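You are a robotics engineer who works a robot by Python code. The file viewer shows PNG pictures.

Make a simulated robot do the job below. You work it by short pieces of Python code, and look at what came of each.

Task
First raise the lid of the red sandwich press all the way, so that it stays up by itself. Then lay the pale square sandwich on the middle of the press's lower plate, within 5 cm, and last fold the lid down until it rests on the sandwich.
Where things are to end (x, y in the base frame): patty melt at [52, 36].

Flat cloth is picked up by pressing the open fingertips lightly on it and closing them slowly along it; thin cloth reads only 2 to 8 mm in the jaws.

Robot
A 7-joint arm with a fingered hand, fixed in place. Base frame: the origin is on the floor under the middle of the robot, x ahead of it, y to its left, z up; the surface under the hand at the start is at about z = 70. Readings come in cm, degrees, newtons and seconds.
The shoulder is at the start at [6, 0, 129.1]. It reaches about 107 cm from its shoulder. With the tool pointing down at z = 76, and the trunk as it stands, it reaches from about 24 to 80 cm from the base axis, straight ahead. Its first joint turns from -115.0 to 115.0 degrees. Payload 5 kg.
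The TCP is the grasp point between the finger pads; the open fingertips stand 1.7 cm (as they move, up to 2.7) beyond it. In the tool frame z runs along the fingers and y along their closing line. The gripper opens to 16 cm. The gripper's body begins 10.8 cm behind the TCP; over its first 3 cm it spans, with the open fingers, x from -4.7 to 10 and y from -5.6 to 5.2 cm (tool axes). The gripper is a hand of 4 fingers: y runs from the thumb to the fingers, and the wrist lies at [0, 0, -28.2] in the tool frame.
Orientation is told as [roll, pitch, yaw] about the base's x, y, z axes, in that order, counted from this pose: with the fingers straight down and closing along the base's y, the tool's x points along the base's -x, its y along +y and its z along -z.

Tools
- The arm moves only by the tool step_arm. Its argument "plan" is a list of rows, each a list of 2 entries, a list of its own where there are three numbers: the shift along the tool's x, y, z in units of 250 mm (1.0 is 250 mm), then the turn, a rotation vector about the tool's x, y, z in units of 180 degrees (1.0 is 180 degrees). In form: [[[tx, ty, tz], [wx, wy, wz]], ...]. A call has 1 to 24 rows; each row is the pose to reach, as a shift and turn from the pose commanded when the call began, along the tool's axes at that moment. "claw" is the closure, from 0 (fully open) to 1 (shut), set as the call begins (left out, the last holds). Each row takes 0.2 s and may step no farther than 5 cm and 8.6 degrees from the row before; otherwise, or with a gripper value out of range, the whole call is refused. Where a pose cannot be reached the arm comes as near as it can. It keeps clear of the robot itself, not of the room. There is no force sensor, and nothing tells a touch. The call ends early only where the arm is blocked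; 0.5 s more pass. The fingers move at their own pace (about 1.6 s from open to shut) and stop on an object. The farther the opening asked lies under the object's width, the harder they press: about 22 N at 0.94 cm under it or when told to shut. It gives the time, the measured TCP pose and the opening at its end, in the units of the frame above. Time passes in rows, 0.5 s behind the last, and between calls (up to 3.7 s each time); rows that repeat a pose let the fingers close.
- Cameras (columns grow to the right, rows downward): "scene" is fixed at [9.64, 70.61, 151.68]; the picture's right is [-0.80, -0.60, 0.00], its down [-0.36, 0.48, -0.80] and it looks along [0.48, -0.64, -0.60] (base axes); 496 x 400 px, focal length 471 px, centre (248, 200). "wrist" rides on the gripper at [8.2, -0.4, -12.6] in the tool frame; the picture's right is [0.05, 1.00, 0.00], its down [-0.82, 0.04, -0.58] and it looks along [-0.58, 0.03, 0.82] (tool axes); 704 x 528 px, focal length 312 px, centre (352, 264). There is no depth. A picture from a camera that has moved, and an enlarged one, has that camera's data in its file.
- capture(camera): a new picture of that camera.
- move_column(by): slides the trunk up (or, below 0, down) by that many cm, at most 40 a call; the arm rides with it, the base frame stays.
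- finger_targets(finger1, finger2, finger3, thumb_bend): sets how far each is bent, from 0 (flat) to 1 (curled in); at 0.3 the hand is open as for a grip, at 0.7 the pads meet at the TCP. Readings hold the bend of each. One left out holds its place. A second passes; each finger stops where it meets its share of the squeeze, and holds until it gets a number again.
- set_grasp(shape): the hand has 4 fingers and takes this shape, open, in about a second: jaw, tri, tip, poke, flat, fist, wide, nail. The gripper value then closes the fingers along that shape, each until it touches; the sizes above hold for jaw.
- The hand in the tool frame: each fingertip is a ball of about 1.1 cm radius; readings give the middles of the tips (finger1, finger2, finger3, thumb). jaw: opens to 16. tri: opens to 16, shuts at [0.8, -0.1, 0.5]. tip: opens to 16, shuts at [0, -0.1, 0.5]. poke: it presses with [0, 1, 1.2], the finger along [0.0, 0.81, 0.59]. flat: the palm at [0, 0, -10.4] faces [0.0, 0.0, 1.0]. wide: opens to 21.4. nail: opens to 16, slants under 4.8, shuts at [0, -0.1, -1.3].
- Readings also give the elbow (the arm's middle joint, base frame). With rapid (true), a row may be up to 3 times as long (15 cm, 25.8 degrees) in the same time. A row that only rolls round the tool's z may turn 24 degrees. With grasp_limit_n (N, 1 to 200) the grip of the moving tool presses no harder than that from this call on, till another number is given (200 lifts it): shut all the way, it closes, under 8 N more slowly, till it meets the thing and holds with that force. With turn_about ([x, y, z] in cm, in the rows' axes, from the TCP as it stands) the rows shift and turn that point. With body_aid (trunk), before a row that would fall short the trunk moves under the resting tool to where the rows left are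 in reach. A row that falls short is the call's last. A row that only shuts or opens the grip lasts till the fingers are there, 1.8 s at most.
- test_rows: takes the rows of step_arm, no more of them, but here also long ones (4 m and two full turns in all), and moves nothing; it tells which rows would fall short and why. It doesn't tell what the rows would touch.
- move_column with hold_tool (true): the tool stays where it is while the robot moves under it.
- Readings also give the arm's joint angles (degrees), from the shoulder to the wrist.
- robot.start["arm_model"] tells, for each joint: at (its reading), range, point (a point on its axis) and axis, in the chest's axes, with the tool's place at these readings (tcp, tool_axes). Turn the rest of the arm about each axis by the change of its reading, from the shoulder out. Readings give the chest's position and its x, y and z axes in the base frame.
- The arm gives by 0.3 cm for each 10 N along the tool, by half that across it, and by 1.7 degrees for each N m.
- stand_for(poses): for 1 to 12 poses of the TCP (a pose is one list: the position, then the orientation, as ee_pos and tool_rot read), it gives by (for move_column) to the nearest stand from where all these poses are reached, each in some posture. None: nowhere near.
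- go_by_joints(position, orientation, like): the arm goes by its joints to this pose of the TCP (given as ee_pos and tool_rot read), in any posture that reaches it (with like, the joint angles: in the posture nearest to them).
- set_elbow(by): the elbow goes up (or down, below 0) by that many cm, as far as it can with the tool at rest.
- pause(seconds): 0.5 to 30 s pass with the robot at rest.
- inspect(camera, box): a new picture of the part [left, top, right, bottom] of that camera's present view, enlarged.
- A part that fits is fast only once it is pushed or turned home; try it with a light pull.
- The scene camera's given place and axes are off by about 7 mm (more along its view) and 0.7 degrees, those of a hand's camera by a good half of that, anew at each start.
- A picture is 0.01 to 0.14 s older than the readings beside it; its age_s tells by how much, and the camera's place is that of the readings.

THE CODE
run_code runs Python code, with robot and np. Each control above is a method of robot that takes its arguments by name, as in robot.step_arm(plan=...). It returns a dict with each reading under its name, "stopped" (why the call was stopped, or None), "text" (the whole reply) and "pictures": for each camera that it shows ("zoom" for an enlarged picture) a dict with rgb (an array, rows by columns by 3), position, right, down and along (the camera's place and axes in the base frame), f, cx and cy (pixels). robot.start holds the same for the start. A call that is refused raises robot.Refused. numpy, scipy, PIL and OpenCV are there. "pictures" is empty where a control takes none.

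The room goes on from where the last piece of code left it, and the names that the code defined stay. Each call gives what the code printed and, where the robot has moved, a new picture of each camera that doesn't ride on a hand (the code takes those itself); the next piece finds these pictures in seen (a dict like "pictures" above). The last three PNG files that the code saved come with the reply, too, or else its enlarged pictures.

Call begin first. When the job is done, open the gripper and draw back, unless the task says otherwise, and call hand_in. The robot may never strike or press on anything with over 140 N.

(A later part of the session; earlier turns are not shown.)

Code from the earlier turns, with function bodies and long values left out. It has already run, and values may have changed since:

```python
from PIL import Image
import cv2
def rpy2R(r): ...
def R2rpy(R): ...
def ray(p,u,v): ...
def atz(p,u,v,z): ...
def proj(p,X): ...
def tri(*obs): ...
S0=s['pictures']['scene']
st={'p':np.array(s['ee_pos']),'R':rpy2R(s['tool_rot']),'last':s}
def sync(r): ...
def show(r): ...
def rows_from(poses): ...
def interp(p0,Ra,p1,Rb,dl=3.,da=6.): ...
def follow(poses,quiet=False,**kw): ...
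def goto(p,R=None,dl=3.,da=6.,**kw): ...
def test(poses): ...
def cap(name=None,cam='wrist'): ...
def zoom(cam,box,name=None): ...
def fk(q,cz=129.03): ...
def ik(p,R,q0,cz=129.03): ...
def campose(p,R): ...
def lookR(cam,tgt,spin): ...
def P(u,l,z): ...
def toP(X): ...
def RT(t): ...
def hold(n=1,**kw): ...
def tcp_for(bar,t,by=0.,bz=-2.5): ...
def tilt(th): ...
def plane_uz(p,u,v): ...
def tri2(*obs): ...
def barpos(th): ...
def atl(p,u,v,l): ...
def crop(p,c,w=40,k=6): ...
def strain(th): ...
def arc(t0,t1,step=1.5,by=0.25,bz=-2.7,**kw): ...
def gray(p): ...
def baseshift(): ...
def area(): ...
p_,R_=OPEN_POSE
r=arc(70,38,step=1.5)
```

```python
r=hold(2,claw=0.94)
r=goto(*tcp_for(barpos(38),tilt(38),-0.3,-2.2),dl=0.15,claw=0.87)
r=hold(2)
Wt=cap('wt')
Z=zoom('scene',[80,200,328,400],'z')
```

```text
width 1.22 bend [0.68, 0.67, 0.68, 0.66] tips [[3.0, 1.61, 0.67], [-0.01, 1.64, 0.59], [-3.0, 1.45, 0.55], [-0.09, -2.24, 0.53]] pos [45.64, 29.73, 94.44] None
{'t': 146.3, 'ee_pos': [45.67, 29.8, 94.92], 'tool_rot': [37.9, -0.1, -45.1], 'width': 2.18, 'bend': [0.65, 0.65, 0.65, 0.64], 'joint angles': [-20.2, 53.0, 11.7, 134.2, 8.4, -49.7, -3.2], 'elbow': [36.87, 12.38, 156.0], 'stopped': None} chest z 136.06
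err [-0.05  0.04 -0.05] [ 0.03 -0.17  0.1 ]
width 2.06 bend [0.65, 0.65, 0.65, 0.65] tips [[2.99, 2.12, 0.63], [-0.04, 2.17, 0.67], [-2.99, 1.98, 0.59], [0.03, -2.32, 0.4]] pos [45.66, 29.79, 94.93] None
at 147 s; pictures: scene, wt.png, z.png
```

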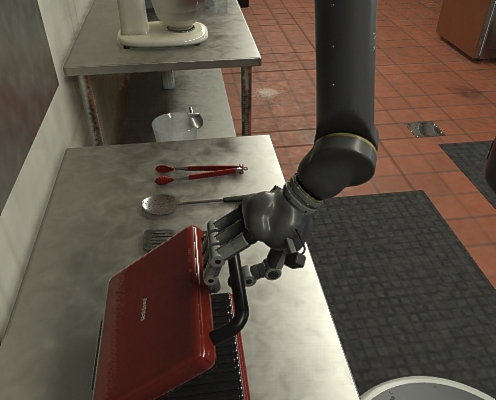

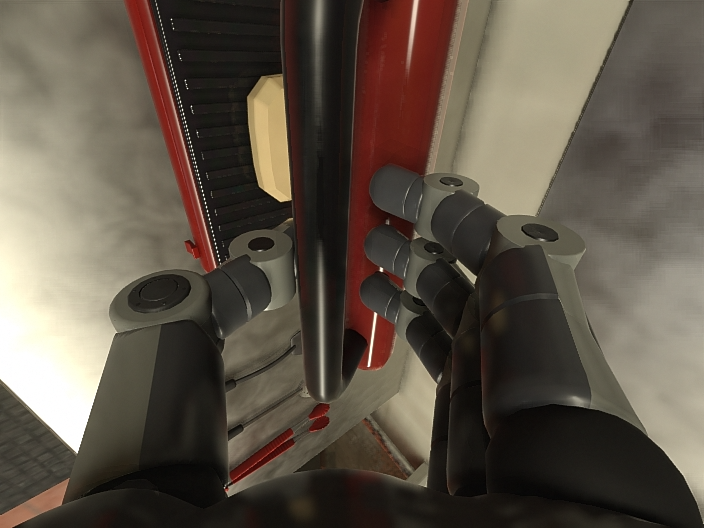

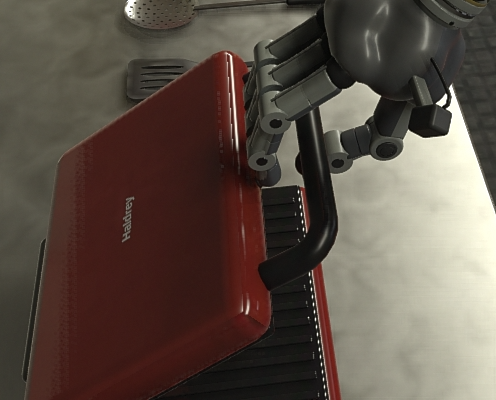

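```python
def t2(th): return 38+(36.3-th)*0.5
def pose2(th): return tcp_for(barpos(th),t2(th),-1.15,-2.05)
test([pose2(t_) for t_ in(36,30,25,20,15,10)])
r=robot.finger_targets(finger1=0.675,finger2=0.675,finger3=0.675);print(r['fingertips'])
tiles=[];th=36.3
for tgt in(31,27,24,21):
    r=follow([pose2(t_) for t_ in np.linspace(th,tgt,int((th-tgt)/0.6)+2)[1:]],quiet=True);th=tgt;strain(th)
    w_=cap();tiles.append(w_['rgb'][0:430,150:480])
Image.fromarray(np.hstack(tiles)).save('cmp.png')
Z=zoom('scene',[80,200,328,400],'z')
```

```text
every row is in reach
fingertips at the last pose, as now bent (base frame): [[40.8, 29.2, 84.6], [43.0, 27.1, 84.5], [45.0, 24.9, 84.5], [40.9, 25.0, 81.3]]
[[3.01, 1.7, 0.64], [0.06, 1.76, 0.6], [-3.05, 1.53, 0.64], [0.03, -2.32, 0.4]]
th 31 radial 0.06 tang 0.06 lat 0.03 tips [[3.01, 1.7, 0.64], [0.06, 1.76, 0.6], [-3.05, 1.53, 0.64], [0.03, -2.32, 0.4]]
th 27 radial -0.05 tang 0.05 lat -0.08 tips [[3.01, 1.7, 0.64], [0.06, 1.76, 0.6], [-3.05, 1.53, 0.64], [0.03, -2.32, 0.4]]
th 24 radial -0.02 tang 0.04 lat 0.09 tips [[3.01, 1.7, 0.64], [0.06, 1.76, 0.6], [-3.05, 1.53, 0.64], [0.03, -2.32, 0.4]]
th 21 radial -0.00 tang 0.16 lat -0.05 tips [[3.01, 1.7, 0.64], [0.06, 1.76, 0.6], [-3.05, 1.53, 0.64], [0.03, -2.32, 0.4]]
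at 155 s; pictures: scene, cmp.png, z.png
```

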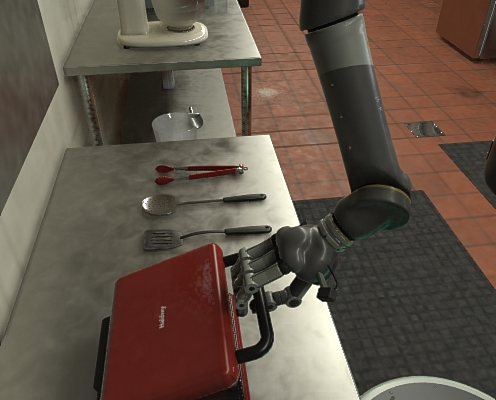

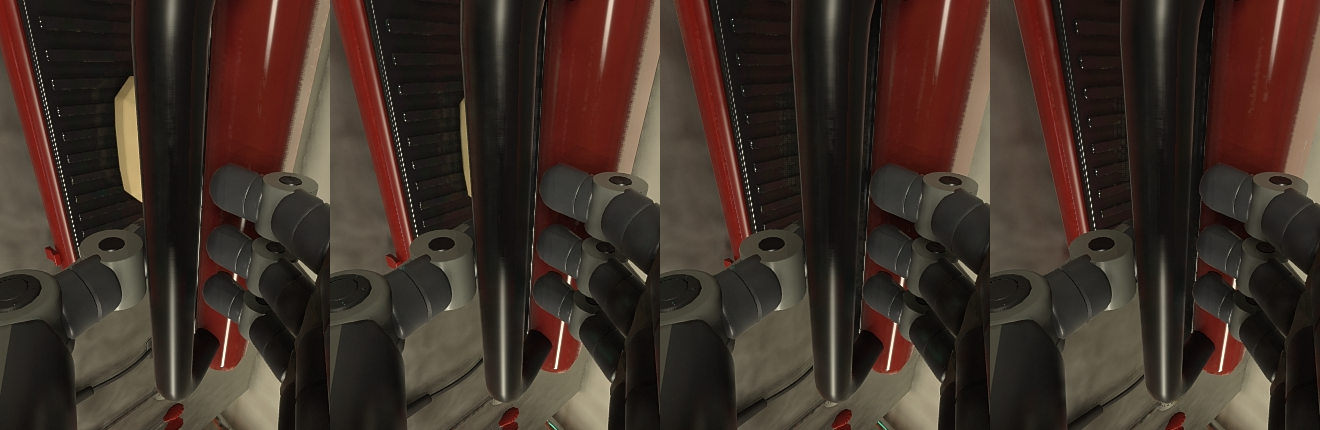

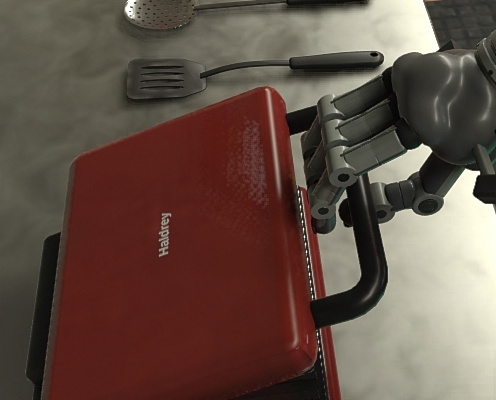

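```python
def bar_col(w_):
    g=cv2.cvtColor(w_['rgb'],cv2.COLOR_RGB2GRAY).astype(float)[300:340,290:380].mean(0)
    return 290+int(np.argmax(g[15:60]))+15   # the highlight along the bar
print(bar_col(w_))
tiles=[];c0=bar_col(w_)
for tgt in(19.5,18,16.5,15):
    r=follow([pose2(t_) for t_ in np.linspace(th,tgt,5)[1:]],quiet=True);th=tgt;strain(th)
    w_=cap();tiles.append(w_['rgb'][0:430,150:480]);print(bar_col(w_))
    if bar_col(w_)-c0>8:break
Image.fromarray(np.hstack(tiles)).save('cmp.png')
Z=zoom('scene',[80,200,328,400],'z')
```

```text
323
th 19.5 radial -0.13 tang 0.04 lat 0.06 tips [[3.01, 1.7, 0.64], [0.06, 1.76, 0.6], [-3.05, 1.53, 0.64], [0.03, -2.32, 0.4]]
323
th 18 radial -0.13 tang 0.10 lat -0.05 tips [[3.01, 1.7, 0.64], [0.06, 1.76, 0.6], [-3.05, 1.53, 0.64], [0.03, -2.32, 0.4]]
323
th 16.5 radial 0.06 tang 0.05 lat -0.06 tips [[3.01, 1.7, 0.64], [0.06, 1.76, 0.6], [-3.05, 1.53, 0.64], [0.03, -2.32, 0.4]]
323
th 15 radial -0.03 tang 0.05 lat 0.04 tips [[3.01, 1.7, 0.64], [0.06, 1.76, 0.6], [-3.05, 1.53, 0.64], [0.03, -2.32, 0.4]]
323
at 159 s; pictures: scene, cmp.png, z.png
```

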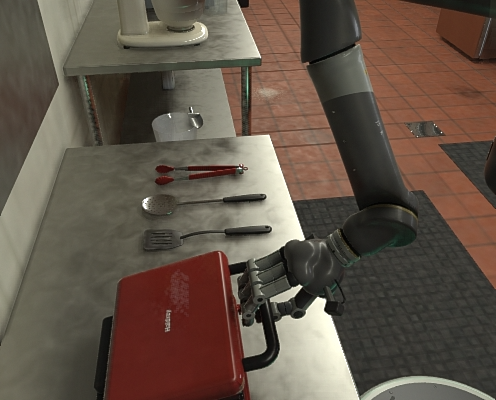

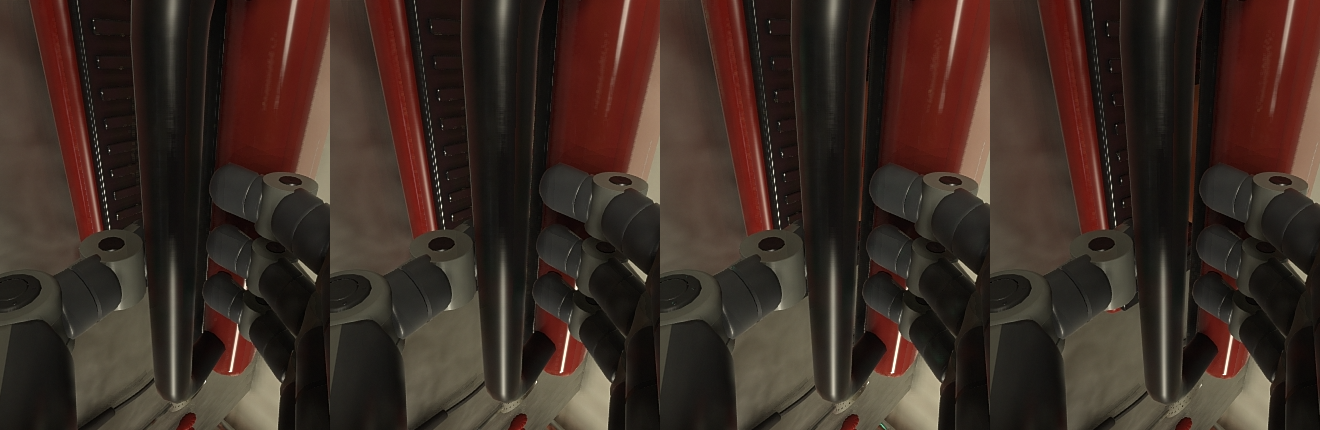

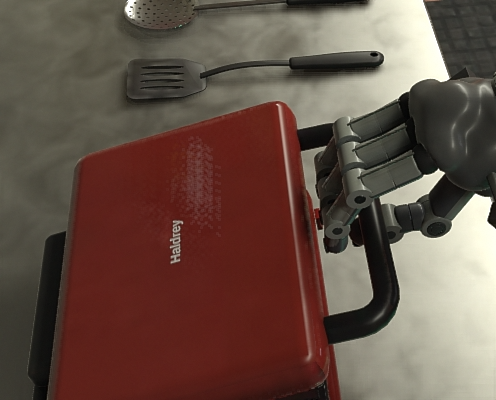

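```python
tiles=[]
for tgt in(13.5,12,10.5,9):
    r=follow([pose2(t_) for t_ in np.linspace(th,tgt,5)[1:]],quiet=True);th=tgt;strain(th)
    w_=cap();tiles.append(w_['rgb'][0:430,150:480]);print(bar_col(w_))
    if bar_col(w_)-c0>8:break
Image.fromarray(np.hstack(tiles)).save('cmp.png')
Z=zoom('scene',[80,200,328,400],'z')
```

```text
th 13.5 radial -0.05 tang 0.07 lat -0.01 tips [[3.01, 1.7, 0.64], [0.06, 1.76, 0.6], [-3.05, 1.53, 0.64], [0.0, -2.19, 0.37]]
325
th 12 radial 0.02 tang 0.07 lat 0.02 tips [[3.01, 1.7, 0.64], [0.06, 1.76, 0.6], [-3.05, 1.53, 0.64], [0.0, -2.19, 0.37]]
327
th 10.5 radial -0.03 tang 0.22 lat 0.11 tips [[3.01, 1.7, 0.64], [0.06, 1.76, 0.6], [-3.05, 1.53, 0.64], [0.04, -1.96, 0.2]]
331
th 9 radial -0.01 tang 0.12 lat -0.02 tips [[3.01, 1.7, 0.64], [0.06, 1.76, 0.6], [-3.05, 1.53, 0.64], [0.04, -1.96, 0.2]]
341
at 164 s; pictures: scene, cmp.png, z.png
```

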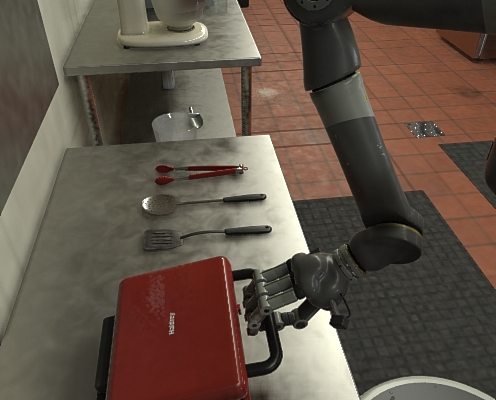

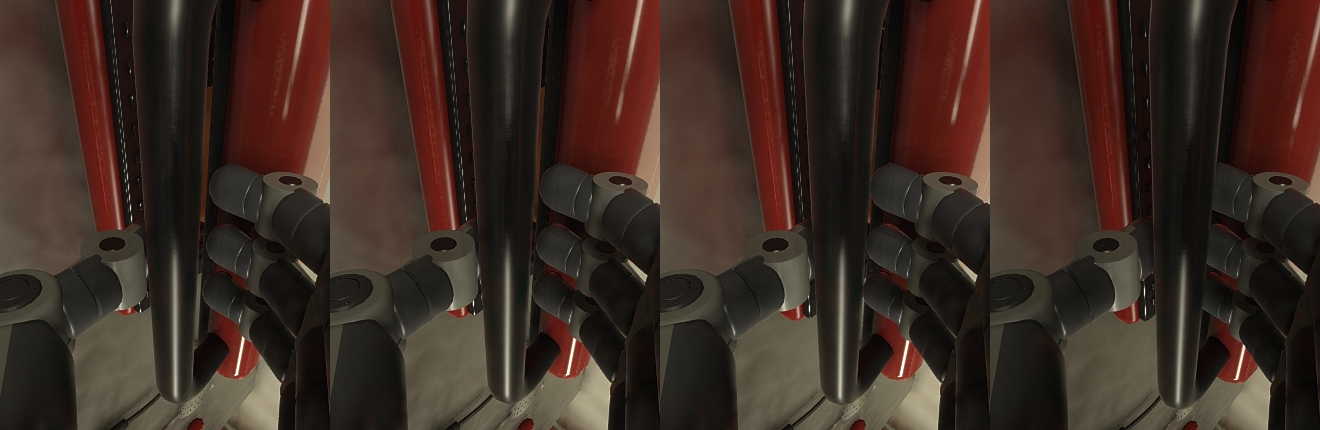

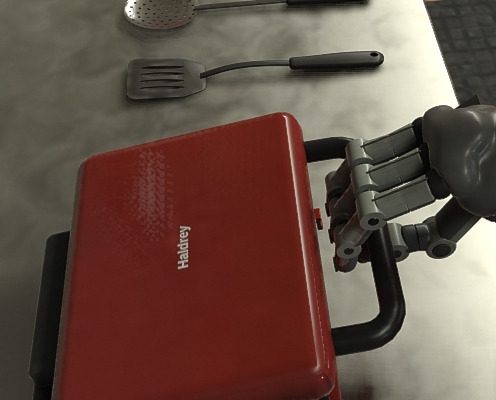

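```python
p1,R1=st['p'].copy(),st['R'].copy()
out=[(p1+R1@[0,-0.4,-0.3],R1),(p1+R1@[0,-0.2,-6.5],R1),(P(-21,0,91),RT(25)),(P(-17,-8,98),RT(5))]
test(out)
r=goto(*out[0],dl=0.2)
r=hold(2,claw=0.74)
Wu=cap('wu');print(bar_col(Wu))
```

```text
every row is in reach
fingertips at the last pose, as now bent (base frame): [[44.7, 21.7, 97.7], [46.8, 19.6, 97.7], [48.8, 17.4, 97.7], [44.2, 16.9, 97.7]]
{'t': 164.5, 'ee_pos': [41.31, 25.33, 82.84], 'tool_rot': [51.3, -0.2, -45.1], 'width': 3.24, 'bend': [0.67, 0.67, 0.67, 0.65], 'joint angles': [-10.8, 85.1, 9.2, 127.2, 7.9, -91.5, 2.3], 'elbow': [44.08, 7.87, 135.44], 'stopped': None} chest z 135.9
err [ 0.   -0.05  0.25] [-0.39  0.11  0.1 ]
width 4.19 bend [0.6, 0.6, 0.6, 0.6] tips [[2.99, 3.1, 0.61], [-0.04, 3.06, 0.73], [-3.01, 3.08, 0.62], [0.02, -3.33, 0.38]] pos [41.31, 25.34, 82.83] None
348
at 166 s; pictures: scene, wu.png
```

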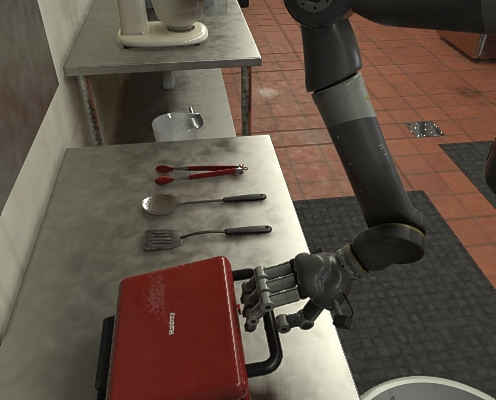

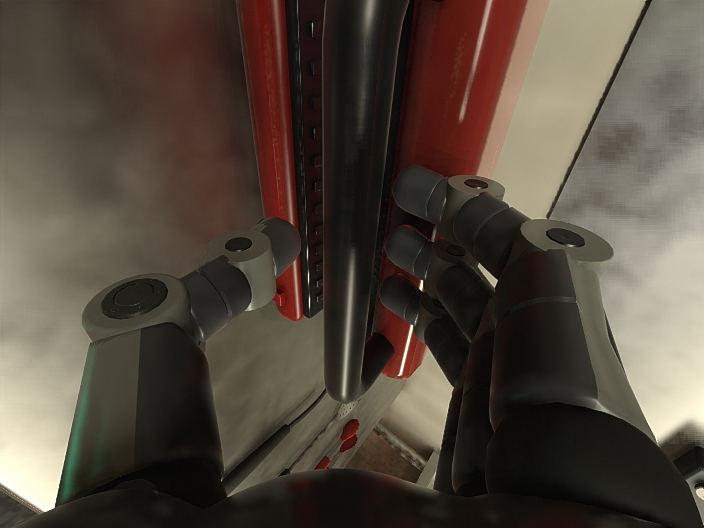

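```python
r=goto(*out[1],dl=0.8)
r=goto(*out[2],dl=2,da=5)
r=goto(*out[3],dl=2,da=5,claw=0)
q0=r['joint angles']
for cam in([62,5,84],[56,2,85],[66,12,86]):
  for spin in range(-180,180,30):
    pp,R=lookR(np.array(cam,float),[52,36,77],spin)
    q,e=ik(pp,R,q0,136)
    tips=[pp+R@np.array(t) for t in([3,10,1.7],[-3,10,1.7],[0,-10.5,1.7])]
    if e<0.1:print(cam,spin,pp,R2rpy(R),q,'lowest tip',round(min(t[2] for t in tips),1))
```

```text
{'t': 167.5, 'ee_pos': [38.0, 22.1, 86.74], 'tool_rot': [51.6, -0.4, -45.1], 'width': 4.2, 'bend': [0.6, 0.6, 0.6, 0.59], 'joint angles': [-6.1, 83.1, 8.0, 136.5, 7.5, -99.4, 1.6], 'elbow': [44.68, 4.82, 136.61], 'stopped': None} chest z 135.89
err [0.05 0.05 0.14] [-0.32 -0.25  0.1 ]
{'t': 169.1, 'ee_pos': [37.11, 21.11, 91.05], 'tool_rot': [25.2, -0.2, -45.0], 'width': 4.2, 'bend': [0.6, 0.6, 0.6, 0.59], 'joint angles': [-21.6, 54.4, 6.6, 142.9, 7.8, -47.7, -4.1], 'elbow': [37.46, 12.9, 155.07], 'stopped': None} chest z 135.81
err [ 0.01 -0.09  0.05] [-0.   -0.28  0.2 ]
{'t': 171.2, 'ee_pos': [45.59, 18.26, 98.14], 'tool_rot': [5.1, -0.1, -45.4], 'width': 15.95, 'bend': [0.3, 0.3, 0.3, 0.3], 'joint angles': [-19.3, 39.5, 4.8, 126.2, -10.5, 11.1, -17.1], 'elbow': [32.11, 9.44, 163.11], 'stopped': None} chest z 135.81
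err [ 0.02 -0.08  0.14] [-0.   -0.14 -0.2 ]
[62, 5, 84] -180 [58.01 19.19 81.01] [-88.43  16.09 164.34] [ 37.11 115.78  32.9   63.84  29.54  74.29 -21.26] lowest tip 70.5
[62, 5, 84] -150 [58.04 19.13 80.72] [-71.23  -7.77 159.18] [ 35.52 101.94  28.6   82.28  49.92  50.87   2.72] lowest tip 70.4
[62, 5, 84] -120 [57.92 19.03 80.46] [-49.35 -28.62 145.71] [  -7.42   86.7   -12.88   88.18  -53.68  -77.93 -112.38] lowest tip 71.4
[62, 5, 84] -90 [57.69 18.92 80.3 ] [-16.84 -41.43 120.15] [-10.65  83.81 -14.34  81.55 -77.27 -69.07 -70.77] lowest tip 74.9
[62, 5, 84] -60 [57.4  18.83 80.29] [ 21.9  -39.4   88.03] [-14.31  91.01 -21.1   62.32 -87.01 -86.34 -19.31] lowest tip 76.0
[62, 5, 84] 150 [57.84 19.19 81.26] [-107.36   40.37  161.56] [ 17.55 134.92  37.74  16.5   11.21 119.1  -48.92] lowest tip 72.4
[56, 2, 85] -180 [54.8  16.65 81.84] [-93.29  24.9  153.68] [ 49.59 119.09  33.54  73.2   30.64  71.1  -38.16] lowest tip 71.6
[56, 2, 85] -150 [54.87 16.59 81.55] [-76.41   0.68 150.55] [ 49.66 107.3   30.83  91.98  57.72  47.8  -21.53] lowest tip 71.4
[56, 2, 85] -120 [54.79 16.52 81.27] [-56.88 -21.42 139.96] [  -9.52   87.8   -15.18  101.23  -28.85  -91.82 -126.2 ] lowest tip 71.5
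[56, 2, 85] -90 [54.57 16.45 81.08] [-28.66 -37.53 118.74] [ -7.64  79.75 -12.04  99.47 -56.54 -66.8  -98.1 ] lowest tip 74.3
[56, 2, 85] -60 [54.28 16.4  81.01] [  9.07 -40.9   87.37] [ -9.83  80.79 -14.54  87.09 -82.51 -67.54 -47.54] lowest tip 78.5
[56, 2, 85] -30 [53.99 16.39 81.1 ] [ 42.12 -29.32  60.92] [-10.43  90.68 -19.09  65.47 -88.   -91.31   2.88] lowest tip 73.9
[56, 2, 85] 0 [53.78 16.41 81.32] [64.61 -9.11 46.34] [  -3.03  110.35  -18.68   27.47  -74.95 -125.63   60.49] lowest tip 71.2
[56, 2, 85] 150 [54.59 16.68 82.06] [-114.7    48.8   147.44] [ 37.05 130.03  39.1   43.48   8.48 104.69 -62.81] lowest tip 74.3
[66, 12, 86] -180 [59.3  24.65 81.38] [-74.55   6.32 175.19] [ 25.75 104.8   30.2   68.63  34.75  61.25  -1.36] lowest tip 71.0
[66, 12, 86] -150 [59.28 24.53 81.1 ] [-56.07 -15.53 164.22] [18.02 91.28 23.24 80.59 49.28 44.63 28.05] lowest tip 71.4
[66, 12, 86] -120 [59.13 24.37 80.89] [-30.31 -31.75 144.2 ] [-16.91  83.52 -15.12  78.98 -75.91 -67.08 -87.04] lowest tip 73.8
[66, 12, 86] -90 [58.9  24.2  80.81] [  3.84 -36.59 115.17] [-22.64  88.26 -23.02  63.64 -88.76 -78.55 -36.14] lowest tip 78.2
[66, 12, 86] -60 [58.63 24.07 80.88] [ 35.79 -27.29  88.45] [ -17.46  107.68  -33.83   21.2   -77.94 -112.91   25.51] lowest tip 74.2
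[66, 12, 86] 150 [59.18 24.68 81.66] [-90.79  30.41 179.37] [ 19.63 120.81  34.93  38.57  15.55  94.52 -27.87] lowest tip 71.5
at 171 s; pictures: scene
```

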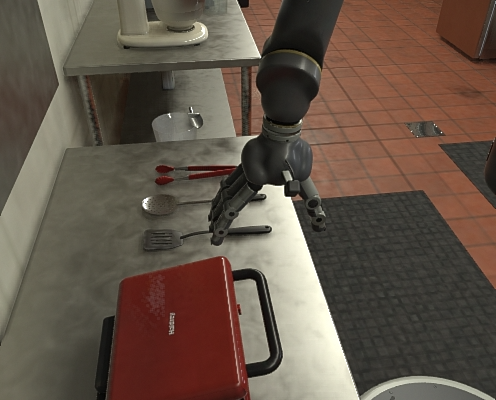

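```python
Rv=rpy2R([0,0,70])
path=[(np.array([45,3,96.]),rpy2R([0,0,10])),(np.array([44,2,92.]),Rv),(np.array([44,2,77.]),Rv)]
t_=test(path)
if 'every row' in t_['text']:
    for w2 in path: r=goto(*w2,dl=2.5,da=6)
    Wv=cap('wv');c=proj(Wv,[52,36,77]);print(c)
    Zv=zoom('wrist',[int(c[0]-130),int(c[1]-100),int(c[0]+130),int(c[1]+95)],'zv')
```

```text
every row is in reach
fingertips at the last pose, as now bent (base frame): [[34.6, 2.2, 76.5], [35.5, 5.0, 76.6], [36.5, 7.9, 76.6], [52.8, -1.2, 76.8]]
{'t': 173.8, 'ee_pos': [45.02, 3.12, 96.0], 'tool_rot': [0.0, -0.1, 10.0], 'width': 15.95, 'bend': [0.3, 0.3, 0.3, 0.3], 'joint angles': [6.2, 42.0, 11.2, 129.0, -42.3, 14.0, -63.1], 'elbow': [34.78, -2.21, 162.05], 'stopped': None} chest z 135.8
err [0.02 0.12 0.  ] [ 0.02 -0.1   0.  ]
{'t': 177.0, 'ee_pos': [44.14, 2.06, 92.22], 'tool_rot': [0.1, 0.0, 70.2], 'width': 15.95, 'bend': [0.3, 0.3, 0.3, 0.3], 'joint angles': [9.6, 48.2, 12.8, 128.2, -68.4, 12.1, -99.2], 'elbow': [37.13, -4.33, 158.92], 'stopped': None} chest z 135.8
err [0.14 0.06 0.22] [0.03 0.09 0.2 ]
{'t': 178.7, 'ee_pos': [43.98, 1.94, 77.15], 'tool_rot': [0.2, 0.0, 70.0], 'width': 15.96, 'bend': [0.3, 0.3, 0.3, 0.3], 'joint angles': [-14.5, 71.9, -10.8, 114.6, -57.2, -13.7, -85.5], 'elbow': [43.14, 9.02, 144.29], 'stopped': None} chest z 135.8
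err [-0.02 -0.06  0.15] [ 0.07  0.19 -0.  ]
[371.78 509.29]
Traceback (most recent call last):
  File "code54", line 8, in <module>
    Zv=zoom('wrist',[int(c[0]-130),int(c[1]-100),int(c[0]+130),int(c[1]+95)],'zv')
  File "code3", line 39, in zoom
    p=robot.inspect(camera=cam,box=box)['pictures']['zoom']
      ~~~~~~~~~~~~~^^^^^^^^^^^^^^^^^^^^
Refused: 604 is not a number from 0 to 528
at 179 s; pictures: scene, wv.png
```

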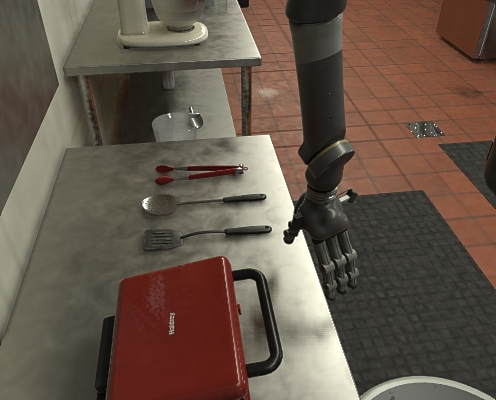

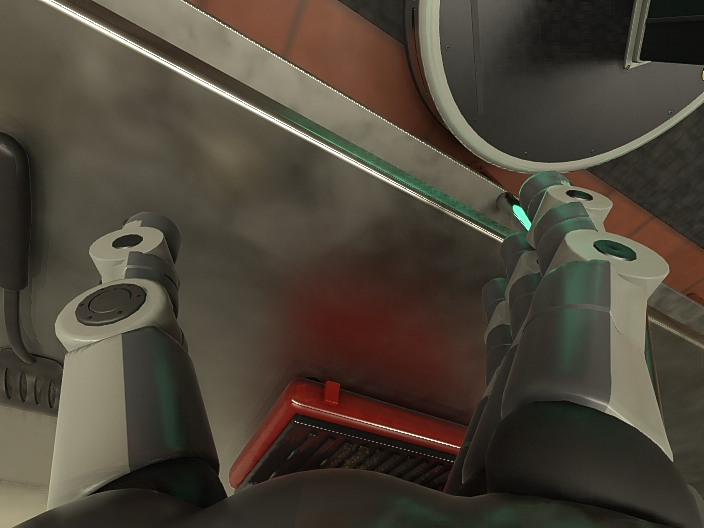

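```python
Rv2=rpy2R([0,-22,70]);pv=np.array([46,6,78.5])
t_=test([(pv,Rv2)])
if 'every row' in t_['text']:
    r=goto(pv,Rv2,dl=1,da=3)
    Wv=cap();c=proj(Wv,[52,36,77]);print(c,Wv['position'])
    Zv=zoom('wrist',[int(c[0]-130),int(c[1]-100),int(c[0]+130),min(528,int(c[1]+95))])
    im=(255*(Zv['rgb']/255.)**0.65).astype(np.uint8).copy()
    for uu,ll in[(-6.1,-4),(-6.1,0),(-6.1,3.7),(-4.5,-5.6),(3.5,-5.6)]:
        u,v=proj(Zv,P(uu,ll,76.8));cv2.circle(im,(int(u),int(v)),2,(0,255,0),-1)
    Image.fromarray(im[::-1,::-1]).resize((1408,1056),Image.LANCZOS).save('zv.png')
```

```text
every row is in reach
fingertips at the last pose, as now bent (base frame): [[36.7, 6.7, 76.9], [37.6, 9.3, 78.1], [38.5, 11.9, 79.2], [54.8, 3.0, 78.3]]
{'t': 180.5, 'ee_pos': [46.01, 5.88, 78.83], 'tool_rot': [0.0, -21.8, 70.2], 'width': 15.96, 'bend': [0.3, 0.3, 0.3, 0.3], 'joint angles': [-3.9, 72.3, -8.9, 116.1, -52.0, -38.2, -88.8], 'elbow': [43.97, 1.92, 143.9], 'stopped': None} chest z 135.8
err [ 0.01 -0.12  0.33] [-0.19  0.07  0.2 ]
[376.17 373.73] [42.21 -5.83 87.39]
at 181 s; pictures: scene, zv.png
```

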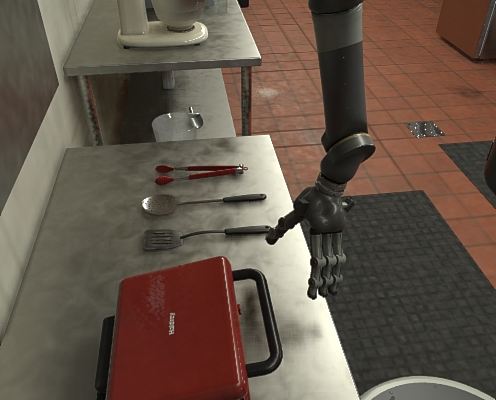

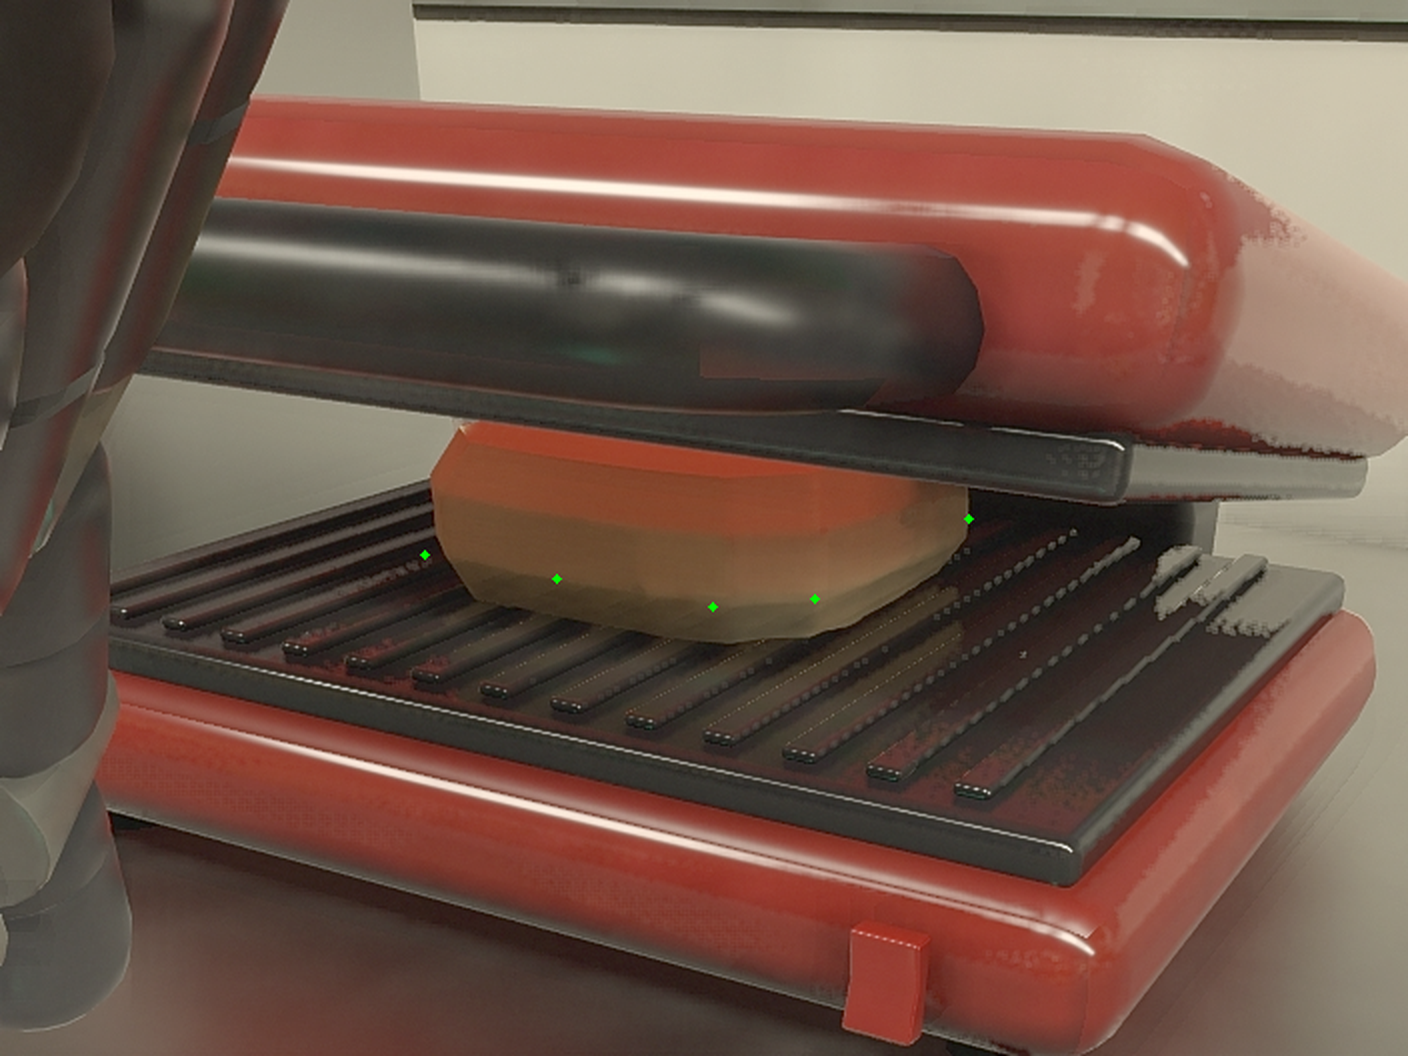

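```python
Za=zoom('scene',[80,230,290,400])
r=goto([45,3,95],rpy2R([0,0,60]),dl=2)
r=goto([48,0,112],rpy2R([0,0,0]))
r=robot.pause(seconds=5)
Zb=zoom('scene',[80,230,290,400])
print(baseshift())
Sf=cap(cam='scene')
Image.fromarray(np.vstack([np.hstack([S0['rgb'],Sf['rgb']]),np.hstack([Za['rgb'],Zb['rgb']])])).save('cmp.png')
```

```text
{'t': 182.8, 'ee_pos': [45.22, 3.14, 95.26], 'tool_rot': [-0.2, -0.1, 59.9], 'width': 15.96, 'bend': [0.3, 0.3, 0.3, 0.3], 'joint angles': [-25.6, 45.8, -22.3, 128.4, -110.7, -20.3, -18.2], 'elbow': [34.17, 11.83, 160.32], 'stopped': None} chest z 135.92
err [0.22 0.14 0.26] [-0.01 -0.22 -0.1 ]
{'t': 185.3, 'ee_pos': [48.13, 0.05, 112.18], 'tool_rot': [-0.4, -0.1, 0.1], 'width': 15.96, 'bend': [0.3, 0.3, 0.3, 0.3], 'joint angles': [-51.0, 34.1, -59.0, 126.4, -122.9, -50.5, 65.2], 'elbow': [23.28, 16.13, 166.74], 'stopped': None} chest z 135.92
err [0.13 0.05 0.18] [-0.4 -0.1  0.1]
(array([0, 0]), 0.738)
at 190 s; pictures: scene, cmp.png
```

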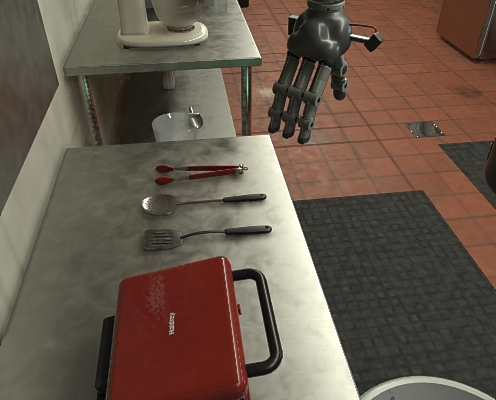

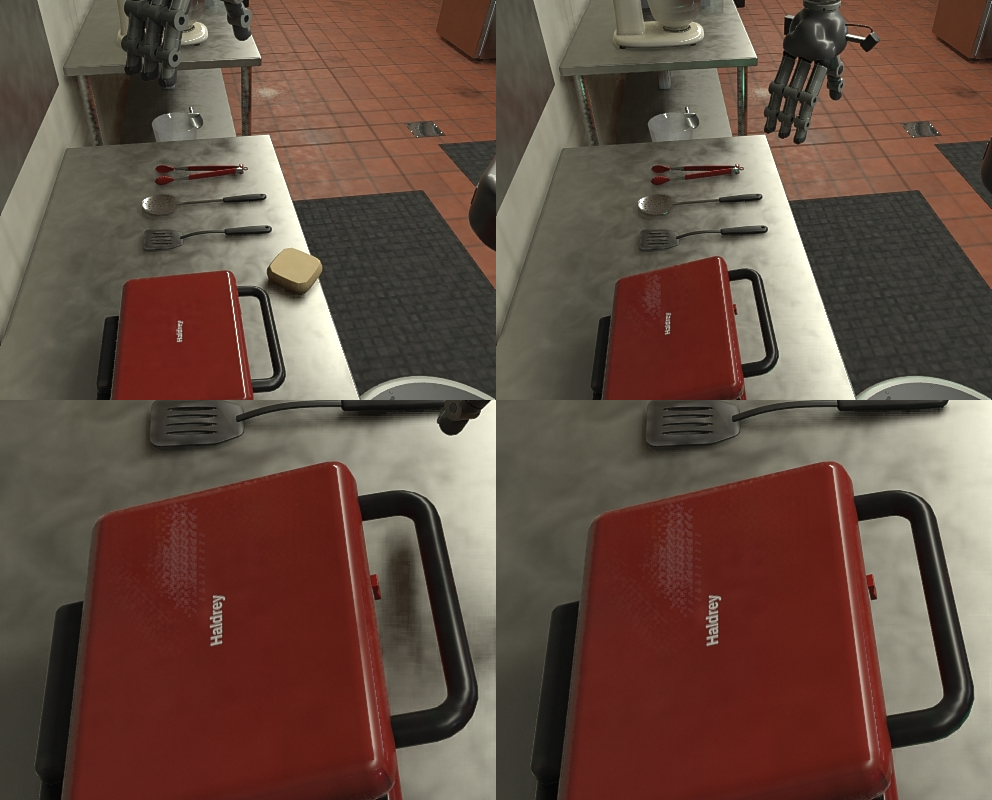

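Request:
hand_in()

```text
Handed in.
```

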